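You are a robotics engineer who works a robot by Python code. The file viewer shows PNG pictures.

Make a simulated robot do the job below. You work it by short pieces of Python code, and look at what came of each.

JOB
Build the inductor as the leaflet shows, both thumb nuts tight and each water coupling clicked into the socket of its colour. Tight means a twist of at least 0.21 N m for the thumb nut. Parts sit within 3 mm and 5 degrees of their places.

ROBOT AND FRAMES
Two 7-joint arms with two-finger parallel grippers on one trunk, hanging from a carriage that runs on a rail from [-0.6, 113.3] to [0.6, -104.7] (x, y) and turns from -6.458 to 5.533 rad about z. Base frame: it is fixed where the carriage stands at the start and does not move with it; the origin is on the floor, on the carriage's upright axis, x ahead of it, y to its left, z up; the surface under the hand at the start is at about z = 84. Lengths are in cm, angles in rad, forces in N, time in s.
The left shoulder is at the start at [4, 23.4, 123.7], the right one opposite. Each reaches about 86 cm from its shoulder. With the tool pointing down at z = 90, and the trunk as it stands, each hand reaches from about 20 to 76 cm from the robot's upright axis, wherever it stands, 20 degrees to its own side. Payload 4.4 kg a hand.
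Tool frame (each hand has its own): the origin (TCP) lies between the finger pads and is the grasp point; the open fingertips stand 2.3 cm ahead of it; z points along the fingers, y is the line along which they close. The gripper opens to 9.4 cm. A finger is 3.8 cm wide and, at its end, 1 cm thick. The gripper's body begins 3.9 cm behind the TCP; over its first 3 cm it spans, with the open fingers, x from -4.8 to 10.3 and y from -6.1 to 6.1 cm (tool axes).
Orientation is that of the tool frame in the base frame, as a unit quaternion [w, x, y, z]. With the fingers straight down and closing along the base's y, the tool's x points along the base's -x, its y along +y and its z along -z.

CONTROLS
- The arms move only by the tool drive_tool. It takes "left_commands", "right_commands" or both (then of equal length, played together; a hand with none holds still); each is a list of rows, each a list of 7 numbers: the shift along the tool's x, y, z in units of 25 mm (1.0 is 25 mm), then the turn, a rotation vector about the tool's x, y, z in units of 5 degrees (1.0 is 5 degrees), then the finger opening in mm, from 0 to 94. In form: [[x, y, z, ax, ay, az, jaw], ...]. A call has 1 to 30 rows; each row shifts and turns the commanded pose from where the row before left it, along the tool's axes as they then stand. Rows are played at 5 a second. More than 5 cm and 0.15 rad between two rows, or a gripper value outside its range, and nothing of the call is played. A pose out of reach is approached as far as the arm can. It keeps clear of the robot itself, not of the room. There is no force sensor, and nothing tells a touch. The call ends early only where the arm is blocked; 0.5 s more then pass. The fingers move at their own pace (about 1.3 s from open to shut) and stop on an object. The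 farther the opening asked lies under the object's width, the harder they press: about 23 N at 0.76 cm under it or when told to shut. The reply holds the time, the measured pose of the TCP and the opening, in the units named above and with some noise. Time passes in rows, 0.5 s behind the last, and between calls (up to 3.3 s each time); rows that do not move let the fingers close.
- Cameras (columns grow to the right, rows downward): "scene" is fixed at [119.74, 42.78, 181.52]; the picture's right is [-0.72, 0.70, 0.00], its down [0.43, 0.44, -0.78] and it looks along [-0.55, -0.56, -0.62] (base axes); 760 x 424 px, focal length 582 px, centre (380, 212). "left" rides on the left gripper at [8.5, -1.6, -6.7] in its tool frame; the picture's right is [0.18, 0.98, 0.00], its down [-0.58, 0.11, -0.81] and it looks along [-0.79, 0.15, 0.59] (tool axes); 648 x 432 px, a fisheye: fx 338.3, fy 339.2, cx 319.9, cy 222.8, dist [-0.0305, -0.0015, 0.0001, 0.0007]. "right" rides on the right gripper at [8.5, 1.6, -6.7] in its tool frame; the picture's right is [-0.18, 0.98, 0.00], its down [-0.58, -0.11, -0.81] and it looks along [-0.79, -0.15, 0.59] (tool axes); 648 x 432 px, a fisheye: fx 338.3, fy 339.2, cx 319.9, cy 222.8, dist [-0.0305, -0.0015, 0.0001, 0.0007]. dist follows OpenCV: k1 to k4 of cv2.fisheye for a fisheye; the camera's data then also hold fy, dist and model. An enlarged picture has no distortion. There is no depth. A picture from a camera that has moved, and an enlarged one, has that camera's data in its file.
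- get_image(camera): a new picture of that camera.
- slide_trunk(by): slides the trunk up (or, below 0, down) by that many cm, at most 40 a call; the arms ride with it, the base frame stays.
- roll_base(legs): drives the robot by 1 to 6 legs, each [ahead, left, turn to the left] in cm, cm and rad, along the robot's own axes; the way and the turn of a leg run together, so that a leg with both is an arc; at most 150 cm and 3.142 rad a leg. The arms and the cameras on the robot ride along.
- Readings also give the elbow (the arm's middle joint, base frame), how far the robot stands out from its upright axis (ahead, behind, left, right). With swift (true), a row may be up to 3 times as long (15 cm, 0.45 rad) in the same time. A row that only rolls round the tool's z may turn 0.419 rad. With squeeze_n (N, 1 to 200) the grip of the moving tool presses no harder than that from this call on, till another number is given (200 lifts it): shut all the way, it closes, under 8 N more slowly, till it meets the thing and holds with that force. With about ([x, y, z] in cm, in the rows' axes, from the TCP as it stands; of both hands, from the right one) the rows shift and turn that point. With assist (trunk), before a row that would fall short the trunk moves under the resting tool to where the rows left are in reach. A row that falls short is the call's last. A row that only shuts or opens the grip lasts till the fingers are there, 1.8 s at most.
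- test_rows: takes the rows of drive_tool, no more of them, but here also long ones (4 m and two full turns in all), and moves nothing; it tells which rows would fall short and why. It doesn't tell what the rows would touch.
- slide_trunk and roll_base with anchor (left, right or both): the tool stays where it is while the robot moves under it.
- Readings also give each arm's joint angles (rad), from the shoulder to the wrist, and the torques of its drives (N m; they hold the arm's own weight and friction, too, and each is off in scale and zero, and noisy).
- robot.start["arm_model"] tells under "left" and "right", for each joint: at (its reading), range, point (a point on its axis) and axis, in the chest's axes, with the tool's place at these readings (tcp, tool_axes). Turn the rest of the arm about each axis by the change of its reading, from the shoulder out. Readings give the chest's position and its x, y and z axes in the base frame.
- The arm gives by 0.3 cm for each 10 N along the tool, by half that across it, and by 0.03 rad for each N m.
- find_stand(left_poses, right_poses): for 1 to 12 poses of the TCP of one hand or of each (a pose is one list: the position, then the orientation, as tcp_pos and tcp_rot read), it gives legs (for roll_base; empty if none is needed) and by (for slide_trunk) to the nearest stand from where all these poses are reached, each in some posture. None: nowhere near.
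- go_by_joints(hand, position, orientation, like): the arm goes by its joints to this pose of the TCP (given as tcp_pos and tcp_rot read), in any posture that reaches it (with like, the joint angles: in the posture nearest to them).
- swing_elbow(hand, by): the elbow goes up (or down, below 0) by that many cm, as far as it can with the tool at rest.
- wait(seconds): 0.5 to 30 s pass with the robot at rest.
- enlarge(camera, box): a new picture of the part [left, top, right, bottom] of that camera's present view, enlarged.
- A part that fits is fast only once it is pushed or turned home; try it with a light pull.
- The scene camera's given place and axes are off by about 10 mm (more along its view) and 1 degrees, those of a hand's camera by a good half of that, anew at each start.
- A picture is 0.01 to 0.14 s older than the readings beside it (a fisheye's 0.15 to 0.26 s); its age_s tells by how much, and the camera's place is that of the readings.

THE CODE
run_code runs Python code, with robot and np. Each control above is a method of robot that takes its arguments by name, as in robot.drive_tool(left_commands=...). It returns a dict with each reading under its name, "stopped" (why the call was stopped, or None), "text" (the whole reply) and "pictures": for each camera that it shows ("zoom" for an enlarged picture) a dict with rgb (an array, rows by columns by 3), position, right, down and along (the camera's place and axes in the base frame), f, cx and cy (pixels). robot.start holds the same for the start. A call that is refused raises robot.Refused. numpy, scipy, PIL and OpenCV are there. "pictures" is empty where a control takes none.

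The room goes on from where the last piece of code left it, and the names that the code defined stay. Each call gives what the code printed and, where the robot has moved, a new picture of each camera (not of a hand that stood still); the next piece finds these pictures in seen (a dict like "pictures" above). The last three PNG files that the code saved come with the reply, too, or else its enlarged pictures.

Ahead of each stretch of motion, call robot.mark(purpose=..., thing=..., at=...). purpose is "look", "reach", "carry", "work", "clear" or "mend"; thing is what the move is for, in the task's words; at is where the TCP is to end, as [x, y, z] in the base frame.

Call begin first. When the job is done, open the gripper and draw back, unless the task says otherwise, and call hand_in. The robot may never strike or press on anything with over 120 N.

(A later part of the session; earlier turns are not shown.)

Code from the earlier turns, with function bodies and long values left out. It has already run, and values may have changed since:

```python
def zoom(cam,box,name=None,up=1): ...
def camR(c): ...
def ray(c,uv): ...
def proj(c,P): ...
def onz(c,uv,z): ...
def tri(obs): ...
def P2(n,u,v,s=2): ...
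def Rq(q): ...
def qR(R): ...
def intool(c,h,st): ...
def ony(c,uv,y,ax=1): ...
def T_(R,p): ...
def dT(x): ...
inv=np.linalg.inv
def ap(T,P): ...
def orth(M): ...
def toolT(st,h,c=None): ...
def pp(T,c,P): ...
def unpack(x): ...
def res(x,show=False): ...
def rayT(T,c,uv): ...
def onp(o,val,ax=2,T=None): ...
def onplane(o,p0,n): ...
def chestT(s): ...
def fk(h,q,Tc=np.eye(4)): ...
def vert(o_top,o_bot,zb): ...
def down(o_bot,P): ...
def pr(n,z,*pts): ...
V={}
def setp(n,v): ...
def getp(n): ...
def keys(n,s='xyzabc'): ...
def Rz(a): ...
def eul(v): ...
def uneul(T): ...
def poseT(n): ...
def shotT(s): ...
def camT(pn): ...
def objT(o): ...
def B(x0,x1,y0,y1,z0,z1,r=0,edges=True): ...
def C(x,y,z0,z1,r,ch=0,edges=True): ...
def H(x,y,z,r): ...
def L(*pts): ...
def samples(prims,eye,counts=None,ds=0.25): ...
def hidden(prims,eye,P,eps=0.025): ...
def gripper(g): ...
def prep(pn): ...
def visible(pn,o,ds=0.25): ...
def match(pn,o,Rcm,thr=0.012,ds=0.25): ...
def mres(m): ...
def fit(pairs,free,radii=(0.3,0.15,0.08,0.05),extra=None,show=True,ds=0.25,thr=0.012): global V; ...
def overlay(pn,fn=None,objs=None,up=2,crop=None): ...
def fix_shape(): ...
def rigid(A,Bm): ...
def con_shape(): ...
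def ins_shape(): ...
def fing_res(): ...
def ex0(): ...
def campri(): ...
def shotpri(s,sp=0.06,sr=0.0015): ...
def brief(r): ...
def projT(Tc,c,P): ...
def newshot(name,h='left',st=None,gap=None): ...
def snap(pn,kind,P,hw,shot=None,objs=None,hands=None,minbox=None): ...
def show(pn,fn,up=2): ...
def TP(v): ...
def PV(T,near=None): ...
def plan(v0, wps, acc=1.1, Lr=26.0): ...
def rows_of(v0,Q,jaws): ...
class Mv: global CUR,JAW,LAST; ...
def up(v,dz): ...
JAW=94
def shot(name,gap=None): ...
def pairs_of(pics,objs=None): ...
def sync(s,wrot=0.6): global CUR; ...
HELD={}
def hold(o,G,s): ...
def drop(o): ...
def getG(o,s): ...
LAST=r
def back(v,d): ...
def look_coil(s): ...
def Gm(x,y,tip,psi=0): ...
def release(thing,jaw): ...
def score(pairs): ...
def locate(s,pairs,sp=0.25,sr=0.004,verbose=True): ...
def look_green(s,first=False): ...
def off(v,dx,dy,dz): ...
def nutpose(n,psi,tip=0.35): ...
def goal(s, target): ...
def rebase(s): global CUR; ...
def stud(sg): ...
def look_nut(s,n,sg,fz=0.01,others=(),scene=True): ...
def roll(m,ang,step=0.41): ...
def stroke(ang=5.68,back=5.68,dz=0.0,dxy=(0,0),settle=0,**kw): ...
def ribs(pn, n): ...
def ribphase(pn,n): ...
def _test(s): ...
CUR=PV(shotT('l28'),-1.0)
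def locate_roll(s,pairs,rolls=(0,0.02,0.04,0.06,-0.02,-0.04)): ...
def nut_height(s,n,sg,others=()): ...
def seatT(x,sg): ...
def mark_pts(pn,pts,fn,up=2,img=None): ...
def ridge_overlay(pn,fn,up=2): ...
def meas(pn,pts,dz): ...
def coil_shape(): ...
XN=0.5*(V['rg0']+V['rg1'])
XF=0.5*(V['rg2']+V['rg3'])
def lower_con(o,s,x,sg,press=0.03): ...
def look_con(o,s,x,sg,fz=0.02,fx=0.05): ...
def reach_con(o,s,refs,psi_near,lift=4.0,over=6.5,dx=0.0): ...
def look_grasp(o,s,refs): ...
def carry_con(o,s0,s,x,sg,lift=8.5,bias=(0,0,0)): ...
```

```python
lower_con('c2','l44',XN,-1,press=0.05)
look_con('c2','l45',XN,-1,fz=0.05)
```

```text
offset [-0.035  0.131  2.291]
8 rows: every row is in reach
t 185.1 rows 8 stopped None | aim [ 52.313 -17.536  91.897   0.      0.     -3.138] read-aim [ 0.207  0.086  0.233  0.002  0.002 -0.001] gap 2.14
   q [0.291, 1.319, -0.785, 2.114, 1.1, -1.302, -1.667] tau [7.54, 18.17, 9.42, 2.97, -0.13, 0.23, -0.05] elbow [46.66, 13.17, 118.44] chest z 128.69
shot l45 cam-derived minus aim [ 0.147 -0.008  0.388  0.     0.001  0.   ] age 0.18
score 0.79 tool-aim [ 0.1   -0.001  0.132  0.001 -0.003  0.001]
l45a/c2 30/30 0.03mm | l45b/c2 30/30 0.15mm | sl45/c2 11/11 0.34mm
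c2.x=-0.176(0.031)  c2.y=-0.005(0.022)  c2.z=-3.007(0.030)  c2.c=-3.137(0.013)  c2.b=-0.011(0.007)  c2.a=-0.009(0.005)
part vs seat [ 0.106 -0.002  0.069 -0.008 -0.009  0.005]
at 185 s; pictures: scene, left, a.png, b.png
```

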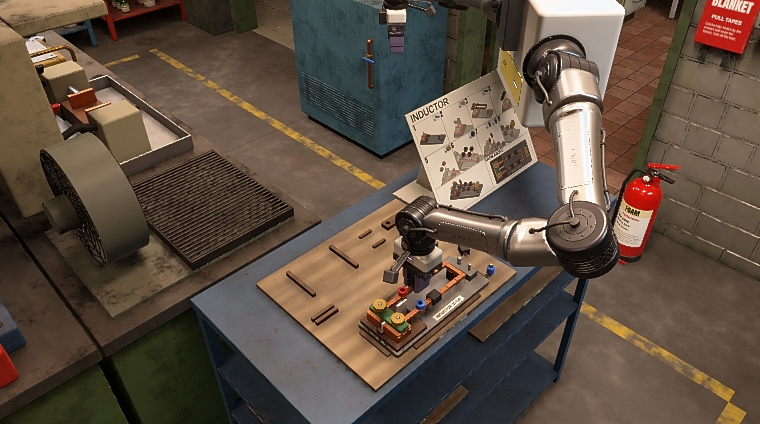

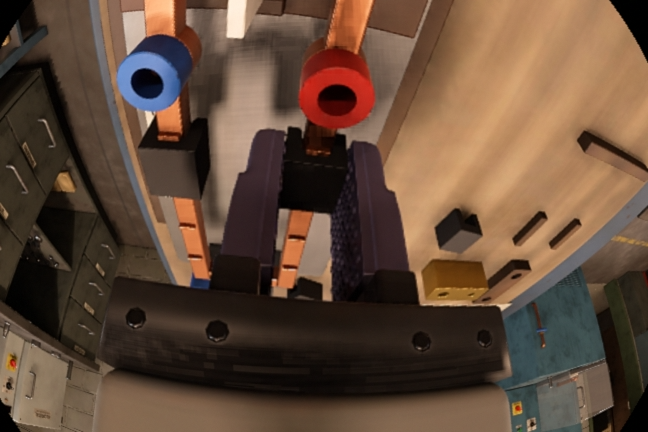

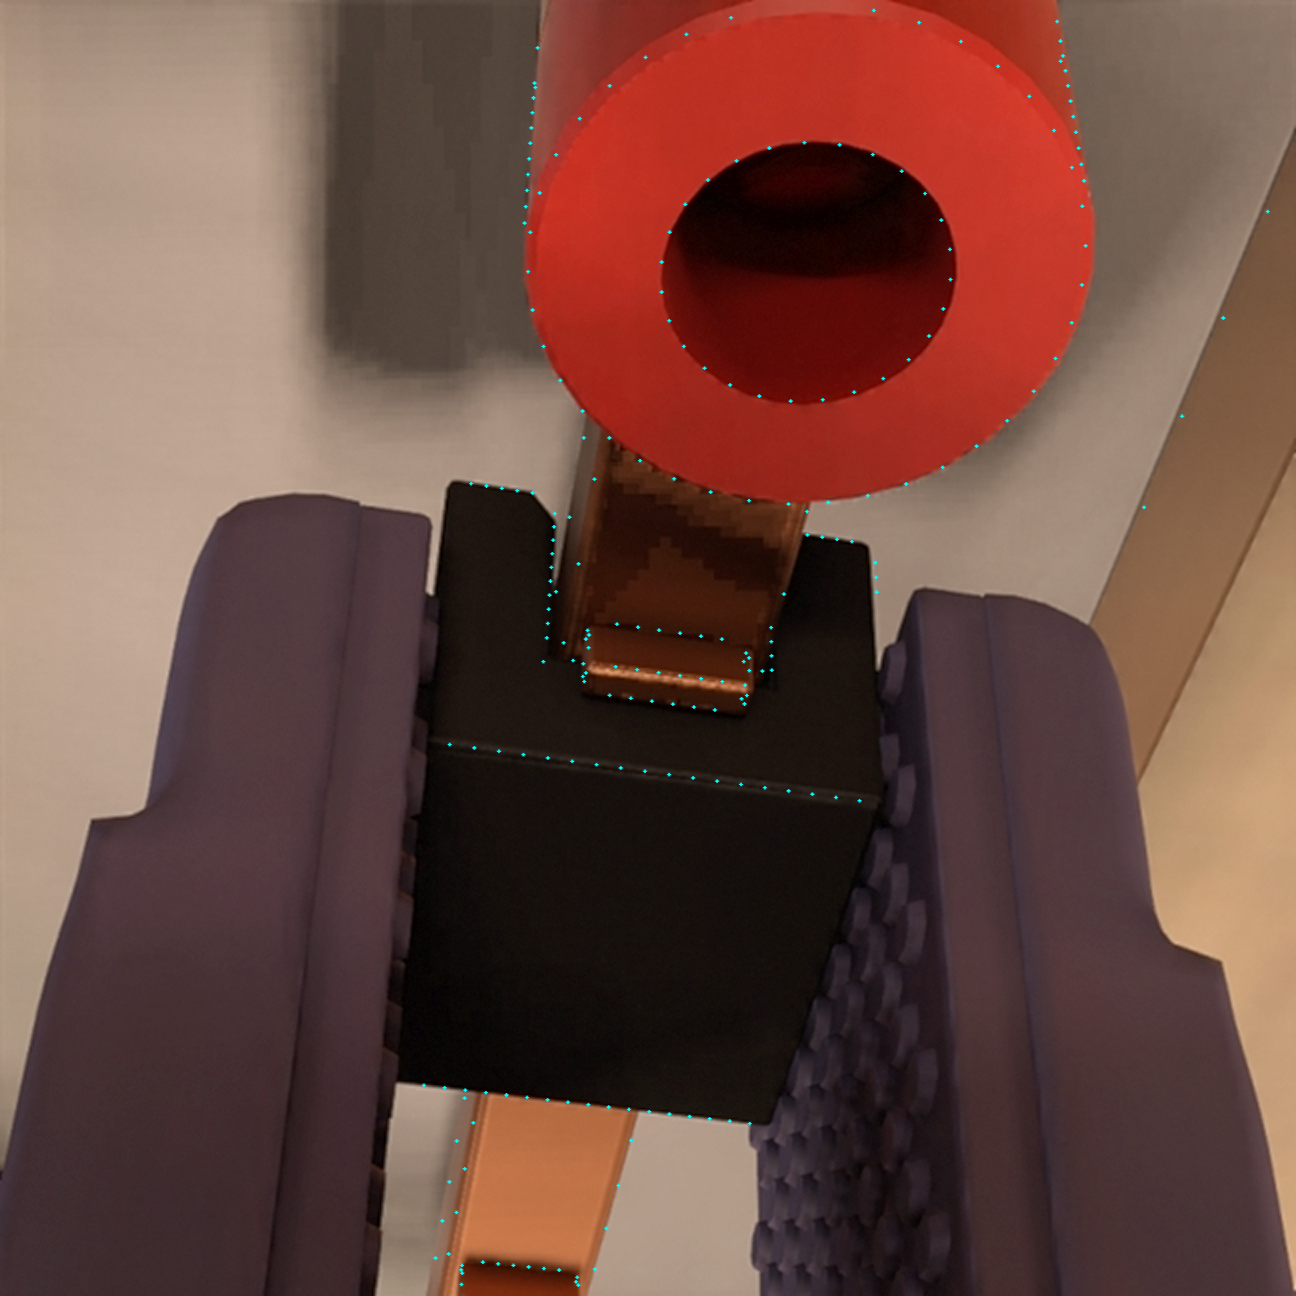

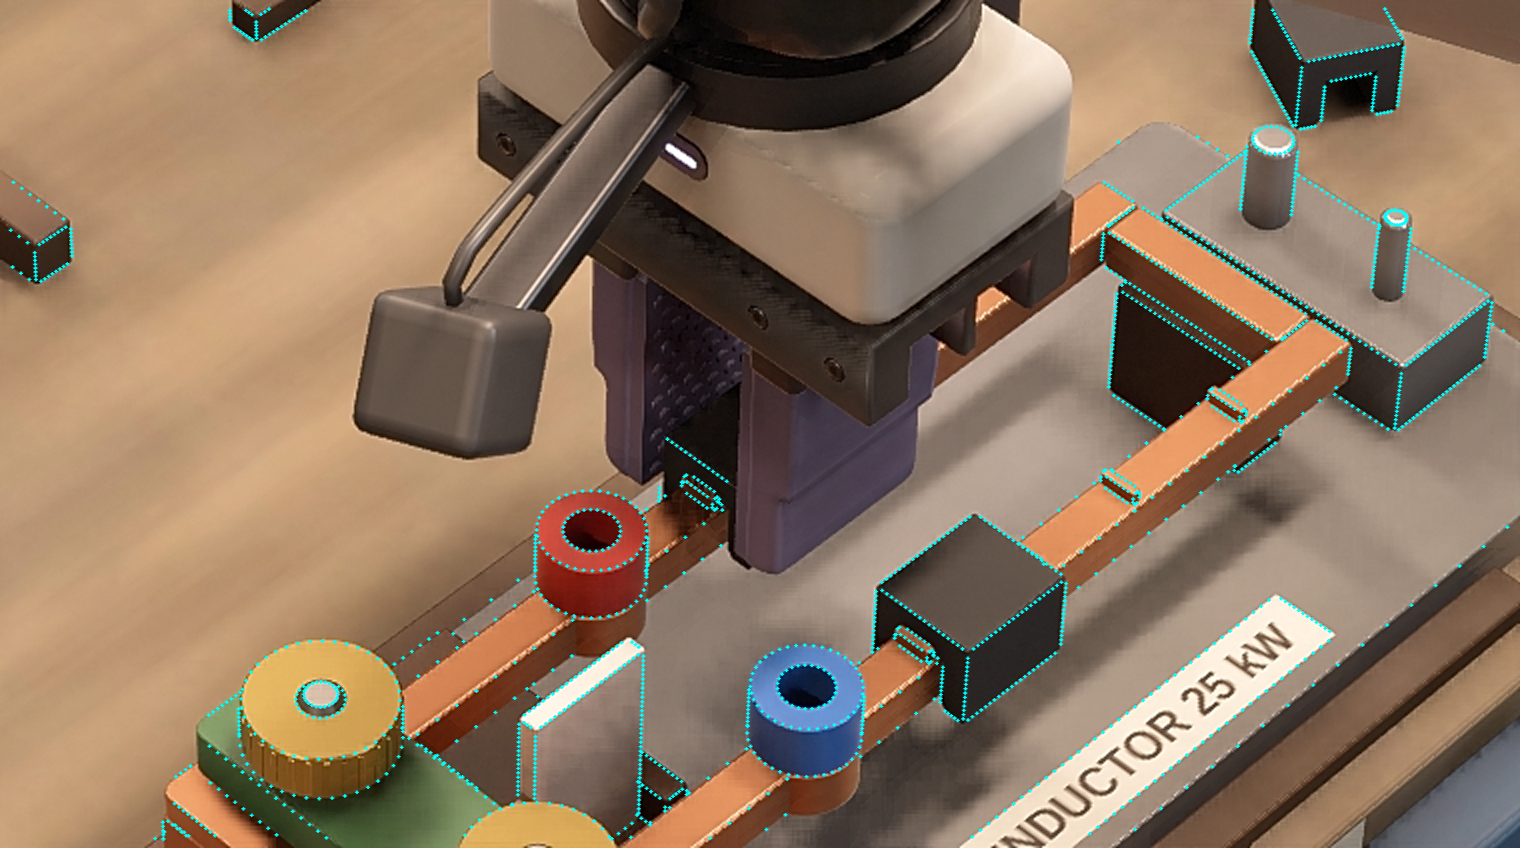

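```python
def longtest(poses,h=0):
    Q=[up(q,-h) for q in poses]
    R=rows_of(CUR,Q,[JAW]*len(Q))
    return robot.test_rows(left_commands=R)['text']
P=lambda x,y,z,psi: np.array([x,y,z,0,0,psi],float)
def hop(x,y,z,psi,zt=97): return [P(x,y,zt,psi),P(x,y,z,psi),P(x,y,zt,psi)]
print(LAST['trunk travel left (down, up)'],LAST['stands out'],LAST['robot x, y, heading'])
for h in (0,5,8,11):
    seq=[up(CUR,h)]+hop(44.87,-29.4,88.1,-3.31)+hop(47,-12.3,91.9,-3.14)+hop(32.8,-20.1,88.1,-2.07)+hop(47,-17.5,91.9,-3.14)
    print(h,'cons',longtest(seq,h))
    seq=[up(CUR,h)]+hop(47,-17.5,91.9,-3.14)+hop(34.63,-10.74,88.6,-3.14)+hop(56.8,-12.3,93.5,-3.14)+hop(23.17,-19.82,87.4,-3.14)+hop(56.8,-17.5,93.5,-3.14)+hop(38.2,-33,88.6,-3.12)+hop(39.2,-15,91.5,0)
    print(h,'rest',longtest(seq,h))
```

```text
[-42.3, 34.7] [42.0, 9.4, 67.0, 66.6] [0.2, -24.97, -0.728]
0 cons left hand would fall short: row 8, 9, 10, 11 (row 8: joint 4 at its end (1 is at the shoulder); short by 9.8 cm and 0.646 rad; another posture of the arm reaches the last pose; with assist the robot looks for a place from which the rows are in reach)
0 rest left hand would fall short: row 5, 6, 7, 8, 11, 12, 13, 14, 20, 22 (row 5: joint 4 at its end (1 is at the shoulder); short by 7.8 cm and 0.0 rad; the last pose is in reach with the trunk moved by 5.0 cm; with assist the robot looks for a place from which the rows are in reach)
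5 cons left hand would fall short: row 8, 10, 11 (row 8: joint 4 at its end (1 is at the shoulder); short by 3.6 cm and 0.244 rad; another posture of the arm reaches the last pose; with assist the robot looks for a place from which the rows are in reach)
5 rest left hand would fall short: row 5, 7, 11, 12, 13, 14 (row 5: joint 4 at its end (1 is at the shoulder); short by 3.4 cm and 0.0 rad; another posture of the arm reaches the last pose; with assist the robot looks for a place from which the rows are in reach)
8 cons every row is in reach
8 rest left hand would fall short: row 11, 13, 14 (row 11: joint 4 at its end (1 is at the shoulder); short by 9.6 cm and 0.0 rad; another posture of the arm reaches the last pose; with assist the robot looks for a place from which the rows are in reach)
11 cons every row is in reach
11 rest every row is in reach
at 185 s; pictures: scene
```

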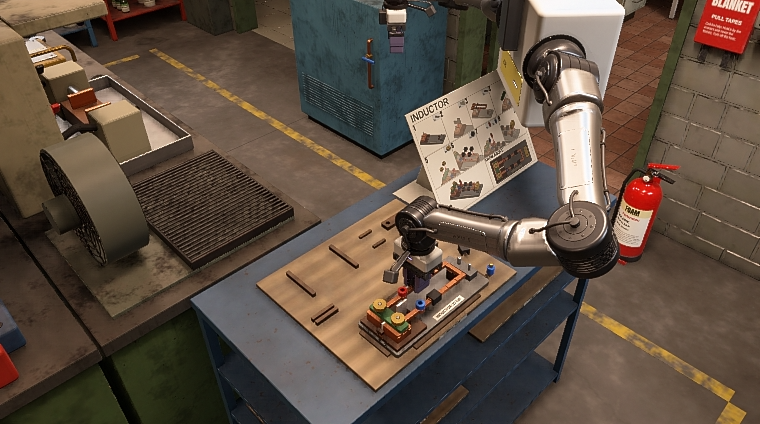

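```python
drop('c2')
release('concentrator',30)
reach_con('c1','l46',['t1','t2','holder','brass','c4','fix'],-3.3,lift=3.6,over=6.0)
```

```text
t 185.9 rows 1 stopped None | aim [ 52.313 -17.536  91.897   0.      0.     -3.138] read-aim [ 0.107 -0.174  0.143 -0.     0.002 -0.009] gap 2.97
   q [0.291, 1.316, -0.789, 2.112, 1.096, -1.302, -1.676] tau [8.27, 21.05, 11.96, 4.13, -0.12, -0.04, -0.05] elbow [46.46, 12.66, 118.05] chest z 128.67
[ 44.868 -29.403  88.093   0.      0.     -3.309]
14 rows: every row is in reach
t 188.8 rows 14 stopped None | aim [ 44.868 -29.403  88.093   0.      0.     -3.309] read-aim [ 0.212 -0.067 -0.003 -0.006 -0.002 -0.001] gap 3.35
   q [0.435, 0.918, -0.941, 2.089, 0.873, -1.557, -1.618] tau [12.03, 11.79, 10.6, 6.91, -0.02, -0.21, 0.01] elbow [46.66, 2.94, 106.97] chest z 128.68
shot l46 cam-derived minus aim [ 0.143 -0.095  0.248 -0.004 -0.001  0.002] age 0.191
l46b/t2 66/66 0.07mm | l46b/holder 123/123 0.05mm | l46b/brass 15/15 0.04mm | l46b/fix 66/69 0.27mm | l46b/c1 84/87 0.09mm | l46a/c1 87/87 0.08mm
Tl46.x=0.089(0.011)  Tl46.y=0.115(0.006)  Tl46.z=0.044(0.010)  Tl46.a=0.000(0.001)  Tl46.b=-0.005(0.002)  Tl46.c=0.001(0.001)
score 0.86 tool-aim [ 0.069 -0.128 -0.045 -0.005 -0.006  0.001]
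tool in part [ 0.089 -0.114  2.905 -0.005 -0.006  3.143]
at 189 s; pictures: scene, left, a.png, b.png
```

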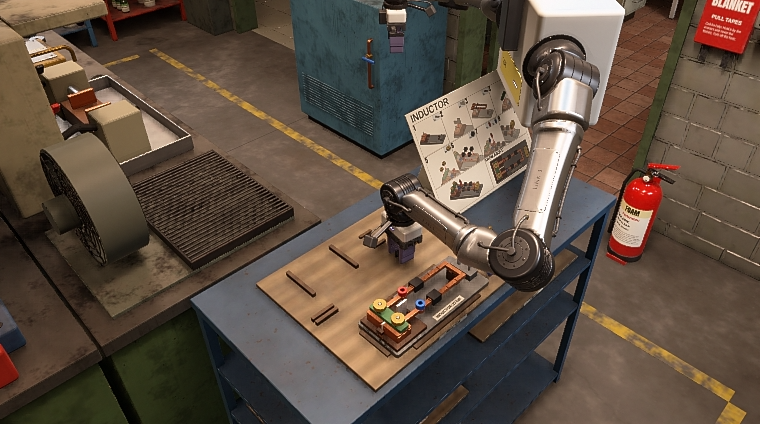

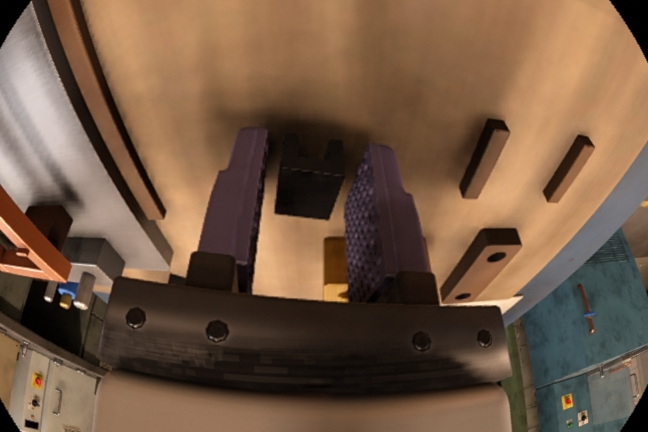

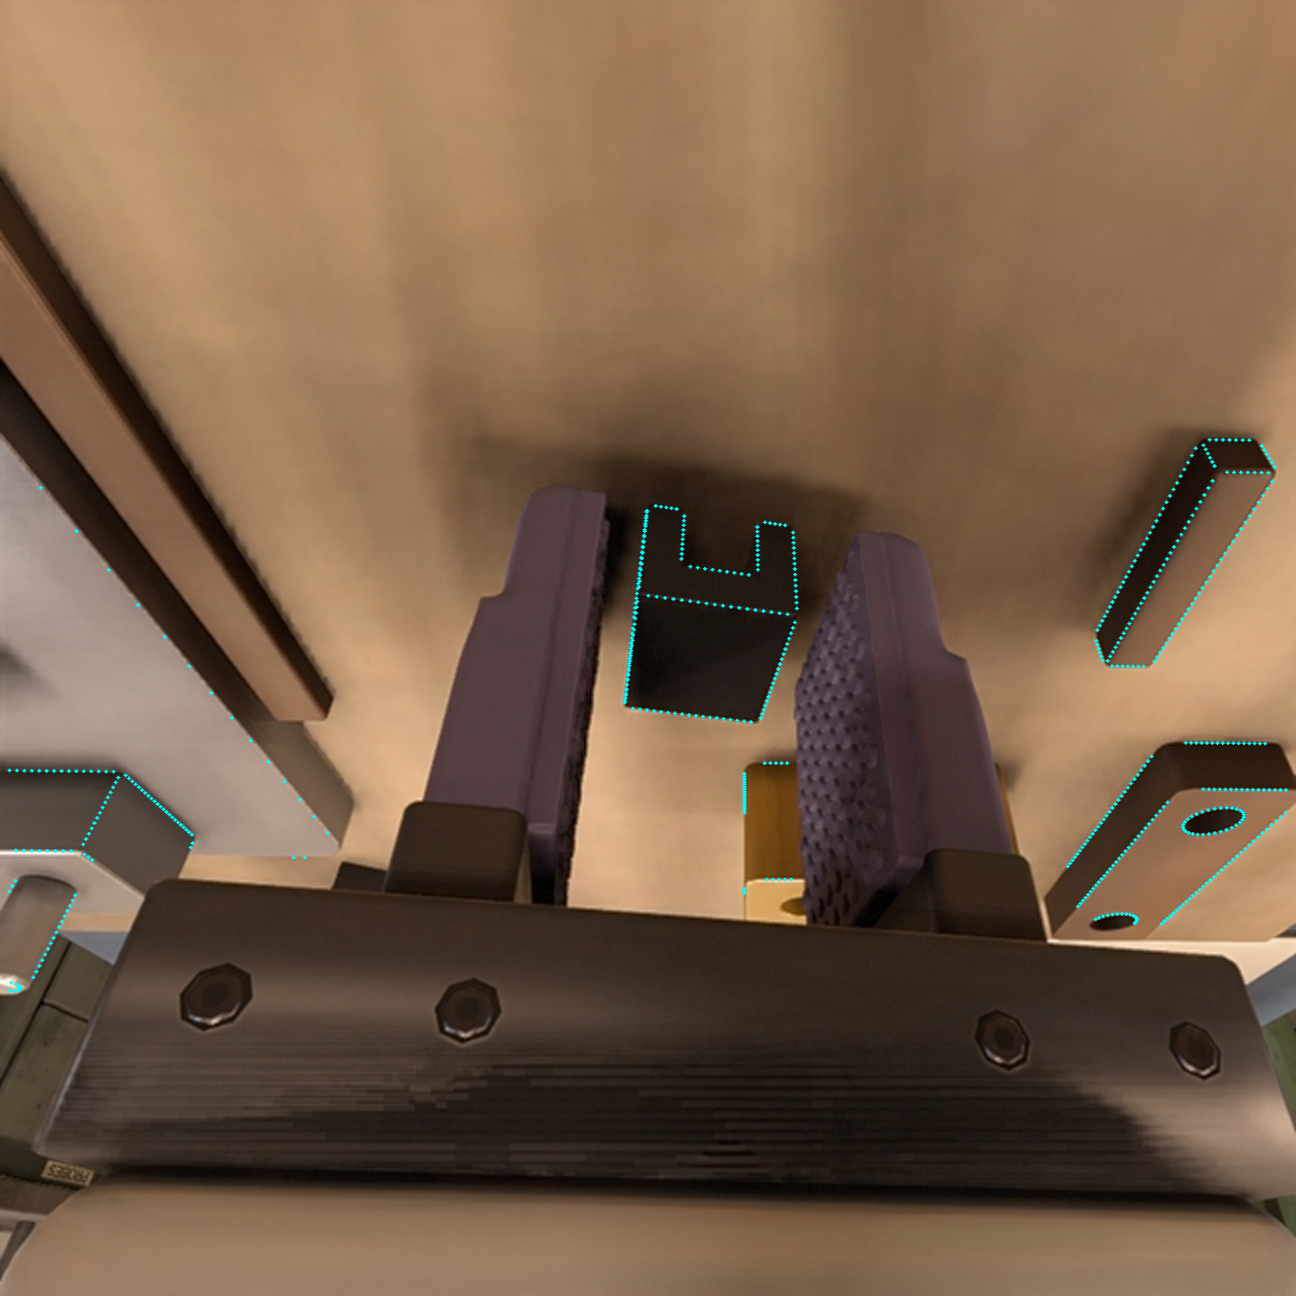

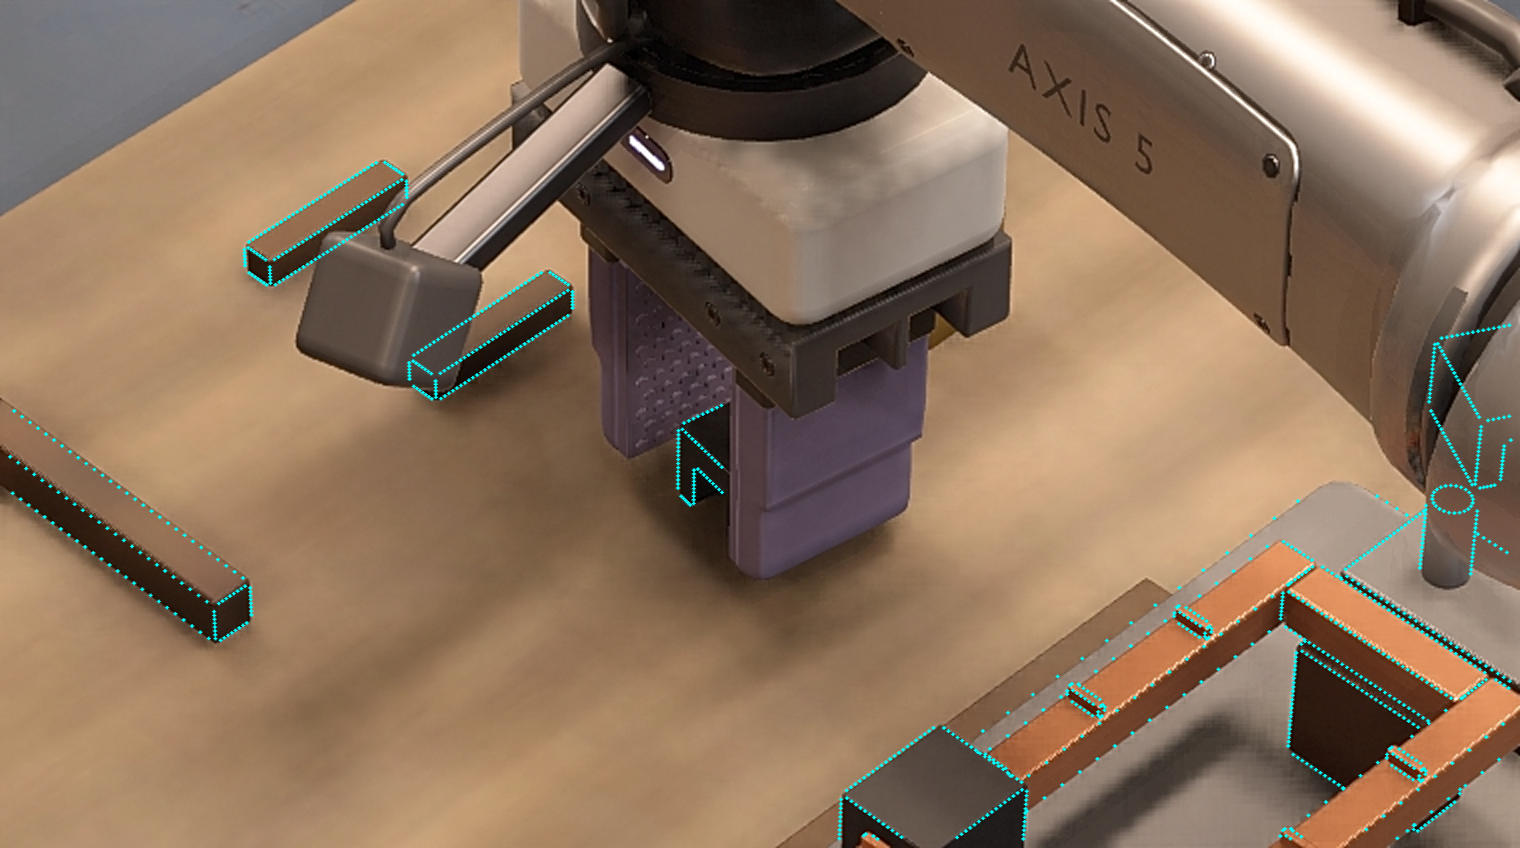

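```python
o,s0,s='c1','l46','l47'
gv=PV(getG(o,s0),np.pi);G=TP([gv[0],0,gv[2],gv[3],gv[4],np.pi]);rebase(s0)
p=PV(seatT(XF,-1)@G,-3.1);p[3:5]=0;p=off(p,0,-0.15,0);print(p)
Mv(CUR,JAW).grip(0).run()
robot.mark(purpose='carry',thing='concentrator',at=[float(x_) for x_ in p[:3]])
z0=LAST['left_tcp_pos'][2];r=robot.slide_trunk(by=13);LAST=r;brief(r)
assert r['stopped'] is None and abs(r['left_tcp_pos'][2]-z0-13)<0.5
CUR=up(CUR,13)
Mv(CUR,JAW).go([(up(p,6.0),4.0,2.2),(up(p,2.2),1.2)]).grip(0,2).test().run()
shot(s);hold(o,G,s);look_con(o,s,XF,-1,fz=0.03,fx=0.08)
```

```text
[ 47.058 -17.694  91.863   0.      0.     -3.138]
t 189.8 rows 1 stopped None | aim [ 44.937 -29.531  88.049   0.      0.     -3.309] read-aim [ 0.123  0.061  0.051 -0.004 -0.002 -0.007] gap 2.17
   q [0.436, 0.92, -0.942, 2.089, 0.873, -1.557, -1.625] tau [11.64, 12.37, 10.87, 5.63, 0.01, -0.13, -0.02] elbow [46.66, 2.94, 106.97] chest z 128.68
t 191.9 stopped None
  left_tcp_pos [44.89, -29.25, 101.19]
  left_tcp_rot [-0.002, 0.996, -0.087, -0.001]
  left_finger_gap 2.17
  left_joint angles [0.435, 0.92, -0.944, 2.089, 0.873, -1.553, -1.625]
  left_joint torques [12.82, 12.75, 11.45, 6.56, 0.13, -0.22, 0.06]
  left_elbow [46.86, 2.91, 120.06]
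  right_tcp_pos [2.2, -74.59, 127.84]
  right_elbow [-28.51, -78.16, 132.88]
  robot x, y, heading [0.2, -24.97, -0.728]
  chest position [0.1, -24.81, 141.66]
11 rows: every row is in reach
t 194.2 rows 11 stopped None | aim [ 47.058 -17.694  94.063   0.      0.     -3.138] read-aim [ 0.232  0.084  0.287 -0.004 -0.002 -0.005] gap 2.17
   q [0.178, 1.161, -0.925, 2.014, 0.838, -1.176, -1.587] tau [7.91, 18.89, 9.69, 5.56, -0.02, -0.24, -0.04] elbow [44.82, 11.5, 124.94] chest z 141.67
shot l47 cam-derived minus aim [ 0.251  0.089  0.449 -0.001  0.001 -0.007] age 0.175
shot l47 cam-derived minus aim [ 0.251  0.089  0.449 -0.001  0.001 -0.007] age 0.175
score 0.78 tool-aim [ 0.097  0.092  0.153 -0.001 -0.002 -0.006]
l47a/c1 30/30 0.07mm | l47b/c1 36/36 0.09mm | sl47/c1 18/18 0.12mm
c1.x=0.097(0.028)  c1.y=-0.012(0.021)  c1.z=-2.915(0.024)  c1.c=-3.140(0.013)  c1.b=-0.010(0.007)  c1.a=-0.005(0.005)
part vs seat [ 0.084 -0.043  2.343 -0.002 -0.009 -0.004]
at 194 s; pictures: scene, right, left, a.png, b.png
```

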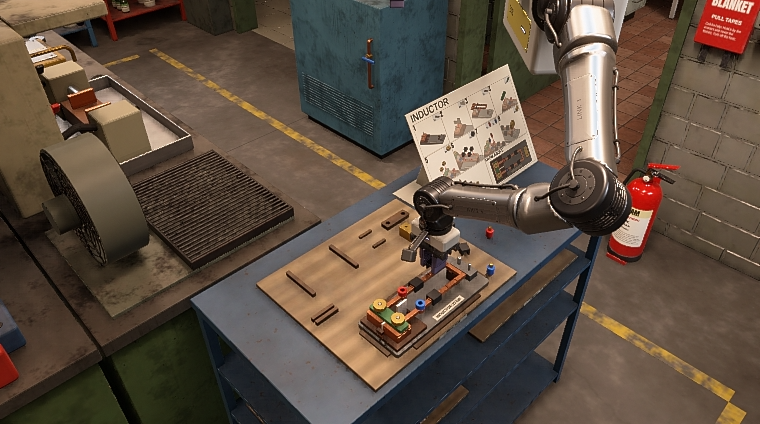

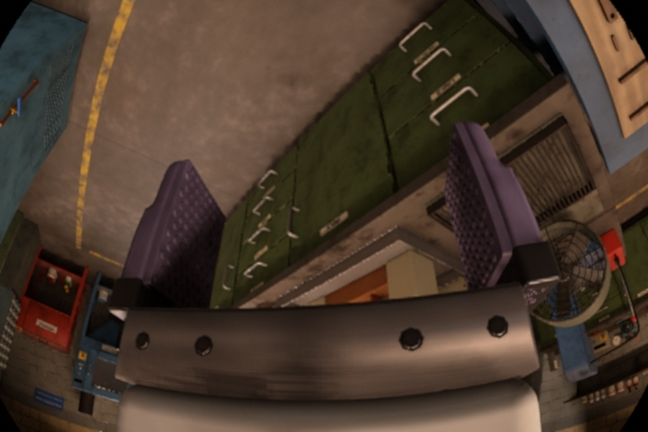

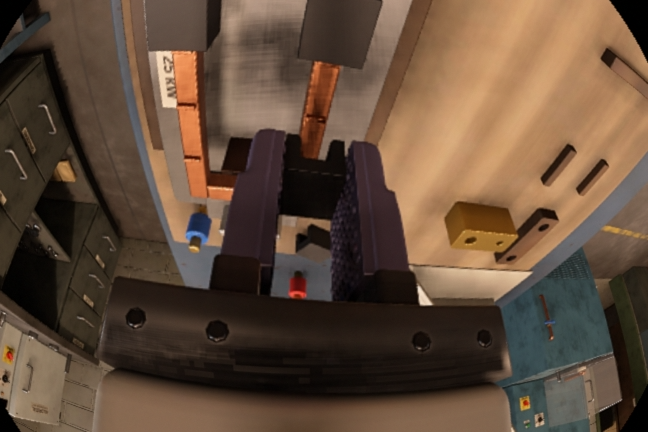

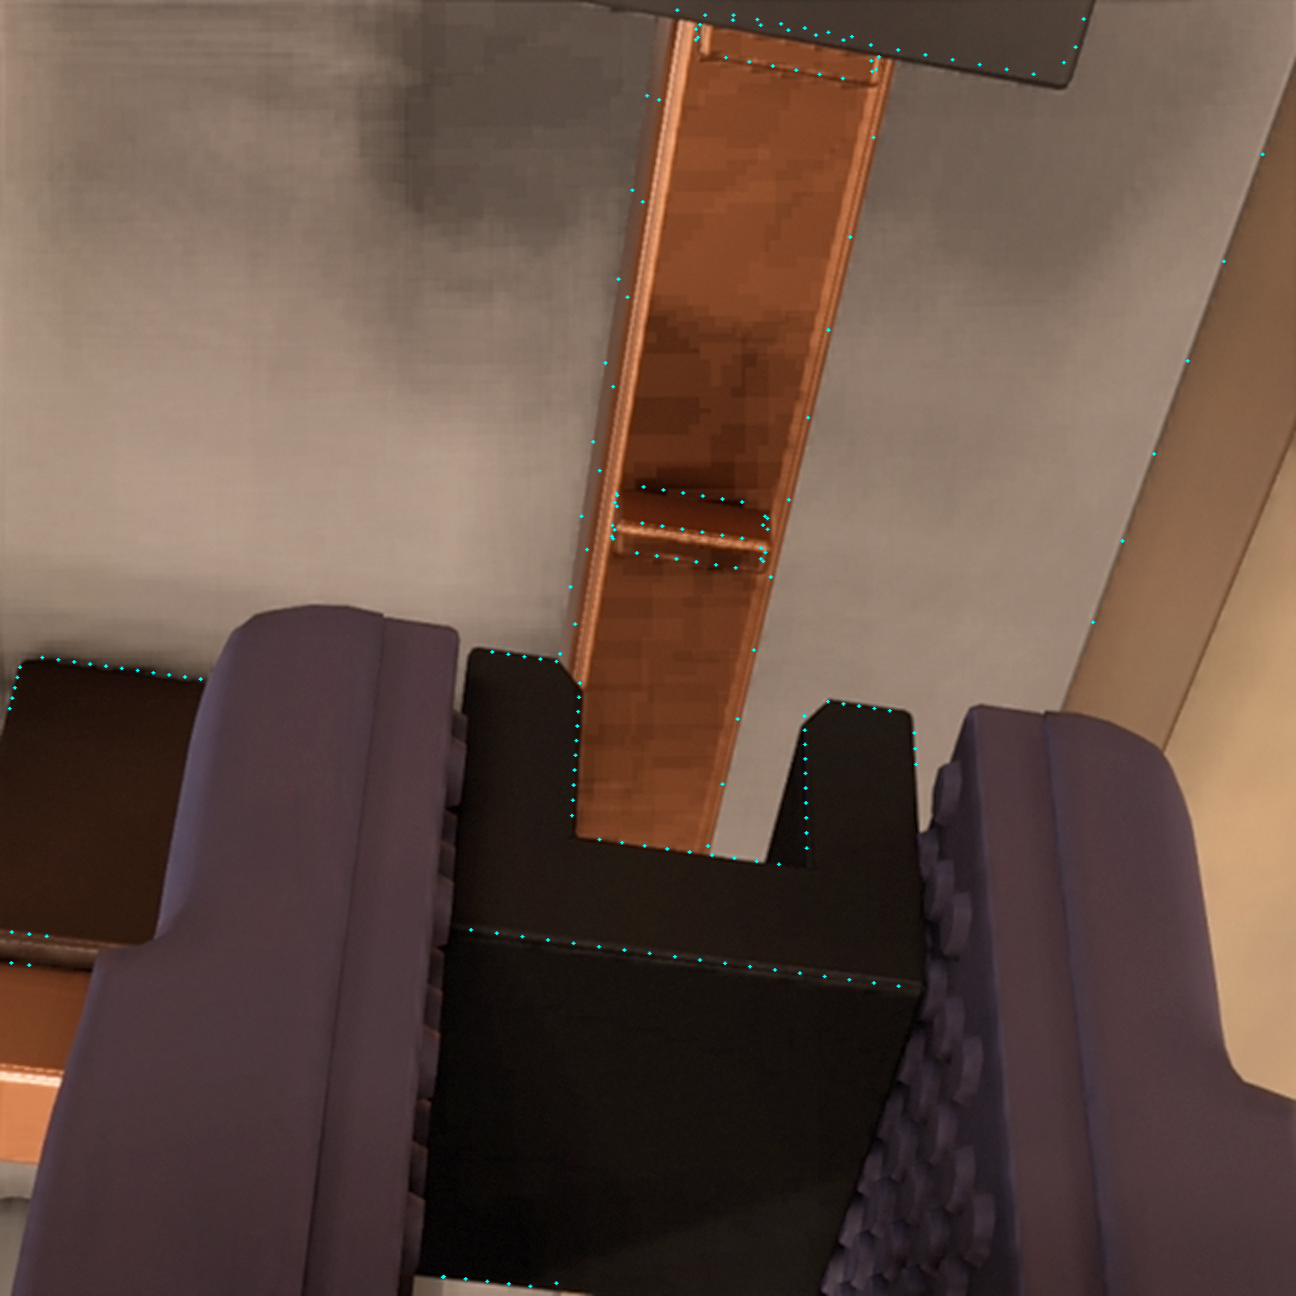

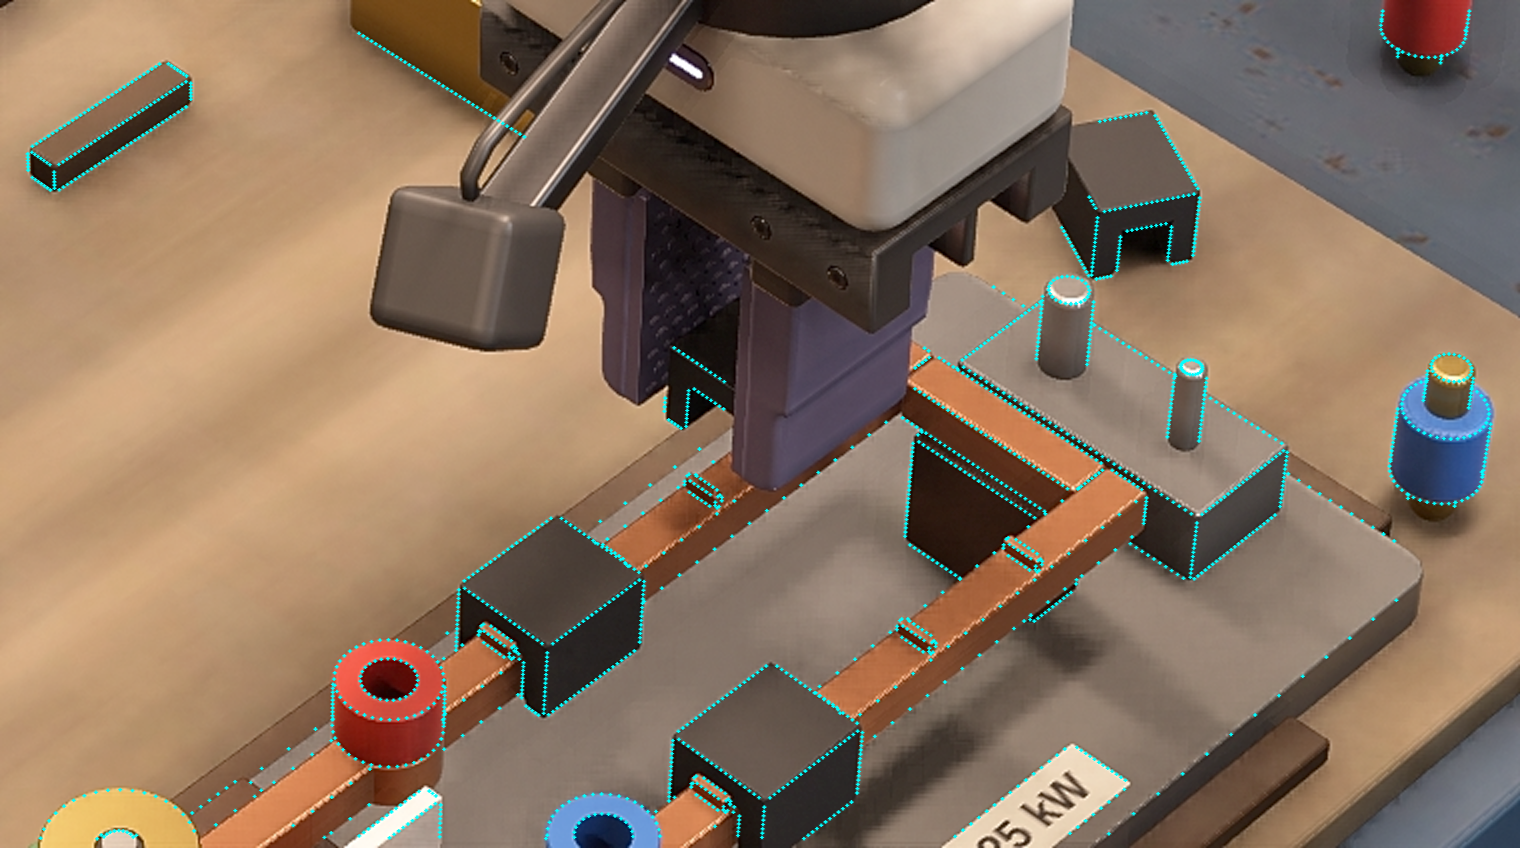

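```python
lower_con('c1','l47',XF-0.03,-1,press=0.05)
look_con('c1','l48',XF,-1,fz=0.05)
snap('s48c','scene',[33,-17,87],6,hands=['l48'])
overlay('s48c','c.png')
```

```text
offset [ 0.116 -0.037  2.343]
8 rows: every row is in reach
t 195.9 rows 8 stopped None | aim [ 47.039 -17.566  91.824   0.      0.     -3.138] read-aim [ 0.111  0.006  0.176 -0.004 -0.002 -0.005] gap 2.17
   q [0.168, 1.121, -0.941, 1.955, 0.808, -1.145, -1.6] tau [8.09, 17.35, 8.52, 4.52, -0.07, 0.13, 0.03] elbow [43.82, 10.92, 123.81] chest z 141.67
shot l48 cam-derived minus aim [ 0.03  -0.054  0.215 -0.    -0.002 -0.007] age 0.181
score 0.77 tool-aim [ 0.022  0.017  0.1    0.    -0.005 -0.006]
l48a/c1 30/30 0.08mm | l48b/c1 27/30 0.07mm | sl48/c1 8/8 0.12mm
c1.x=0.099(0.033)  c1.y=-0.016(0.022)  c1.z=-2.919(0.030)  c1.c=-3.145(0.013)  c1.b=-0.013(0.007)  c1.a=-0.005(0.005)
part vs seat [-0.019  0.018  0.046 -0.003 -0.009 -0.009]
at 196 s; pictures: scene, left, a.png, b.png, c.png
```

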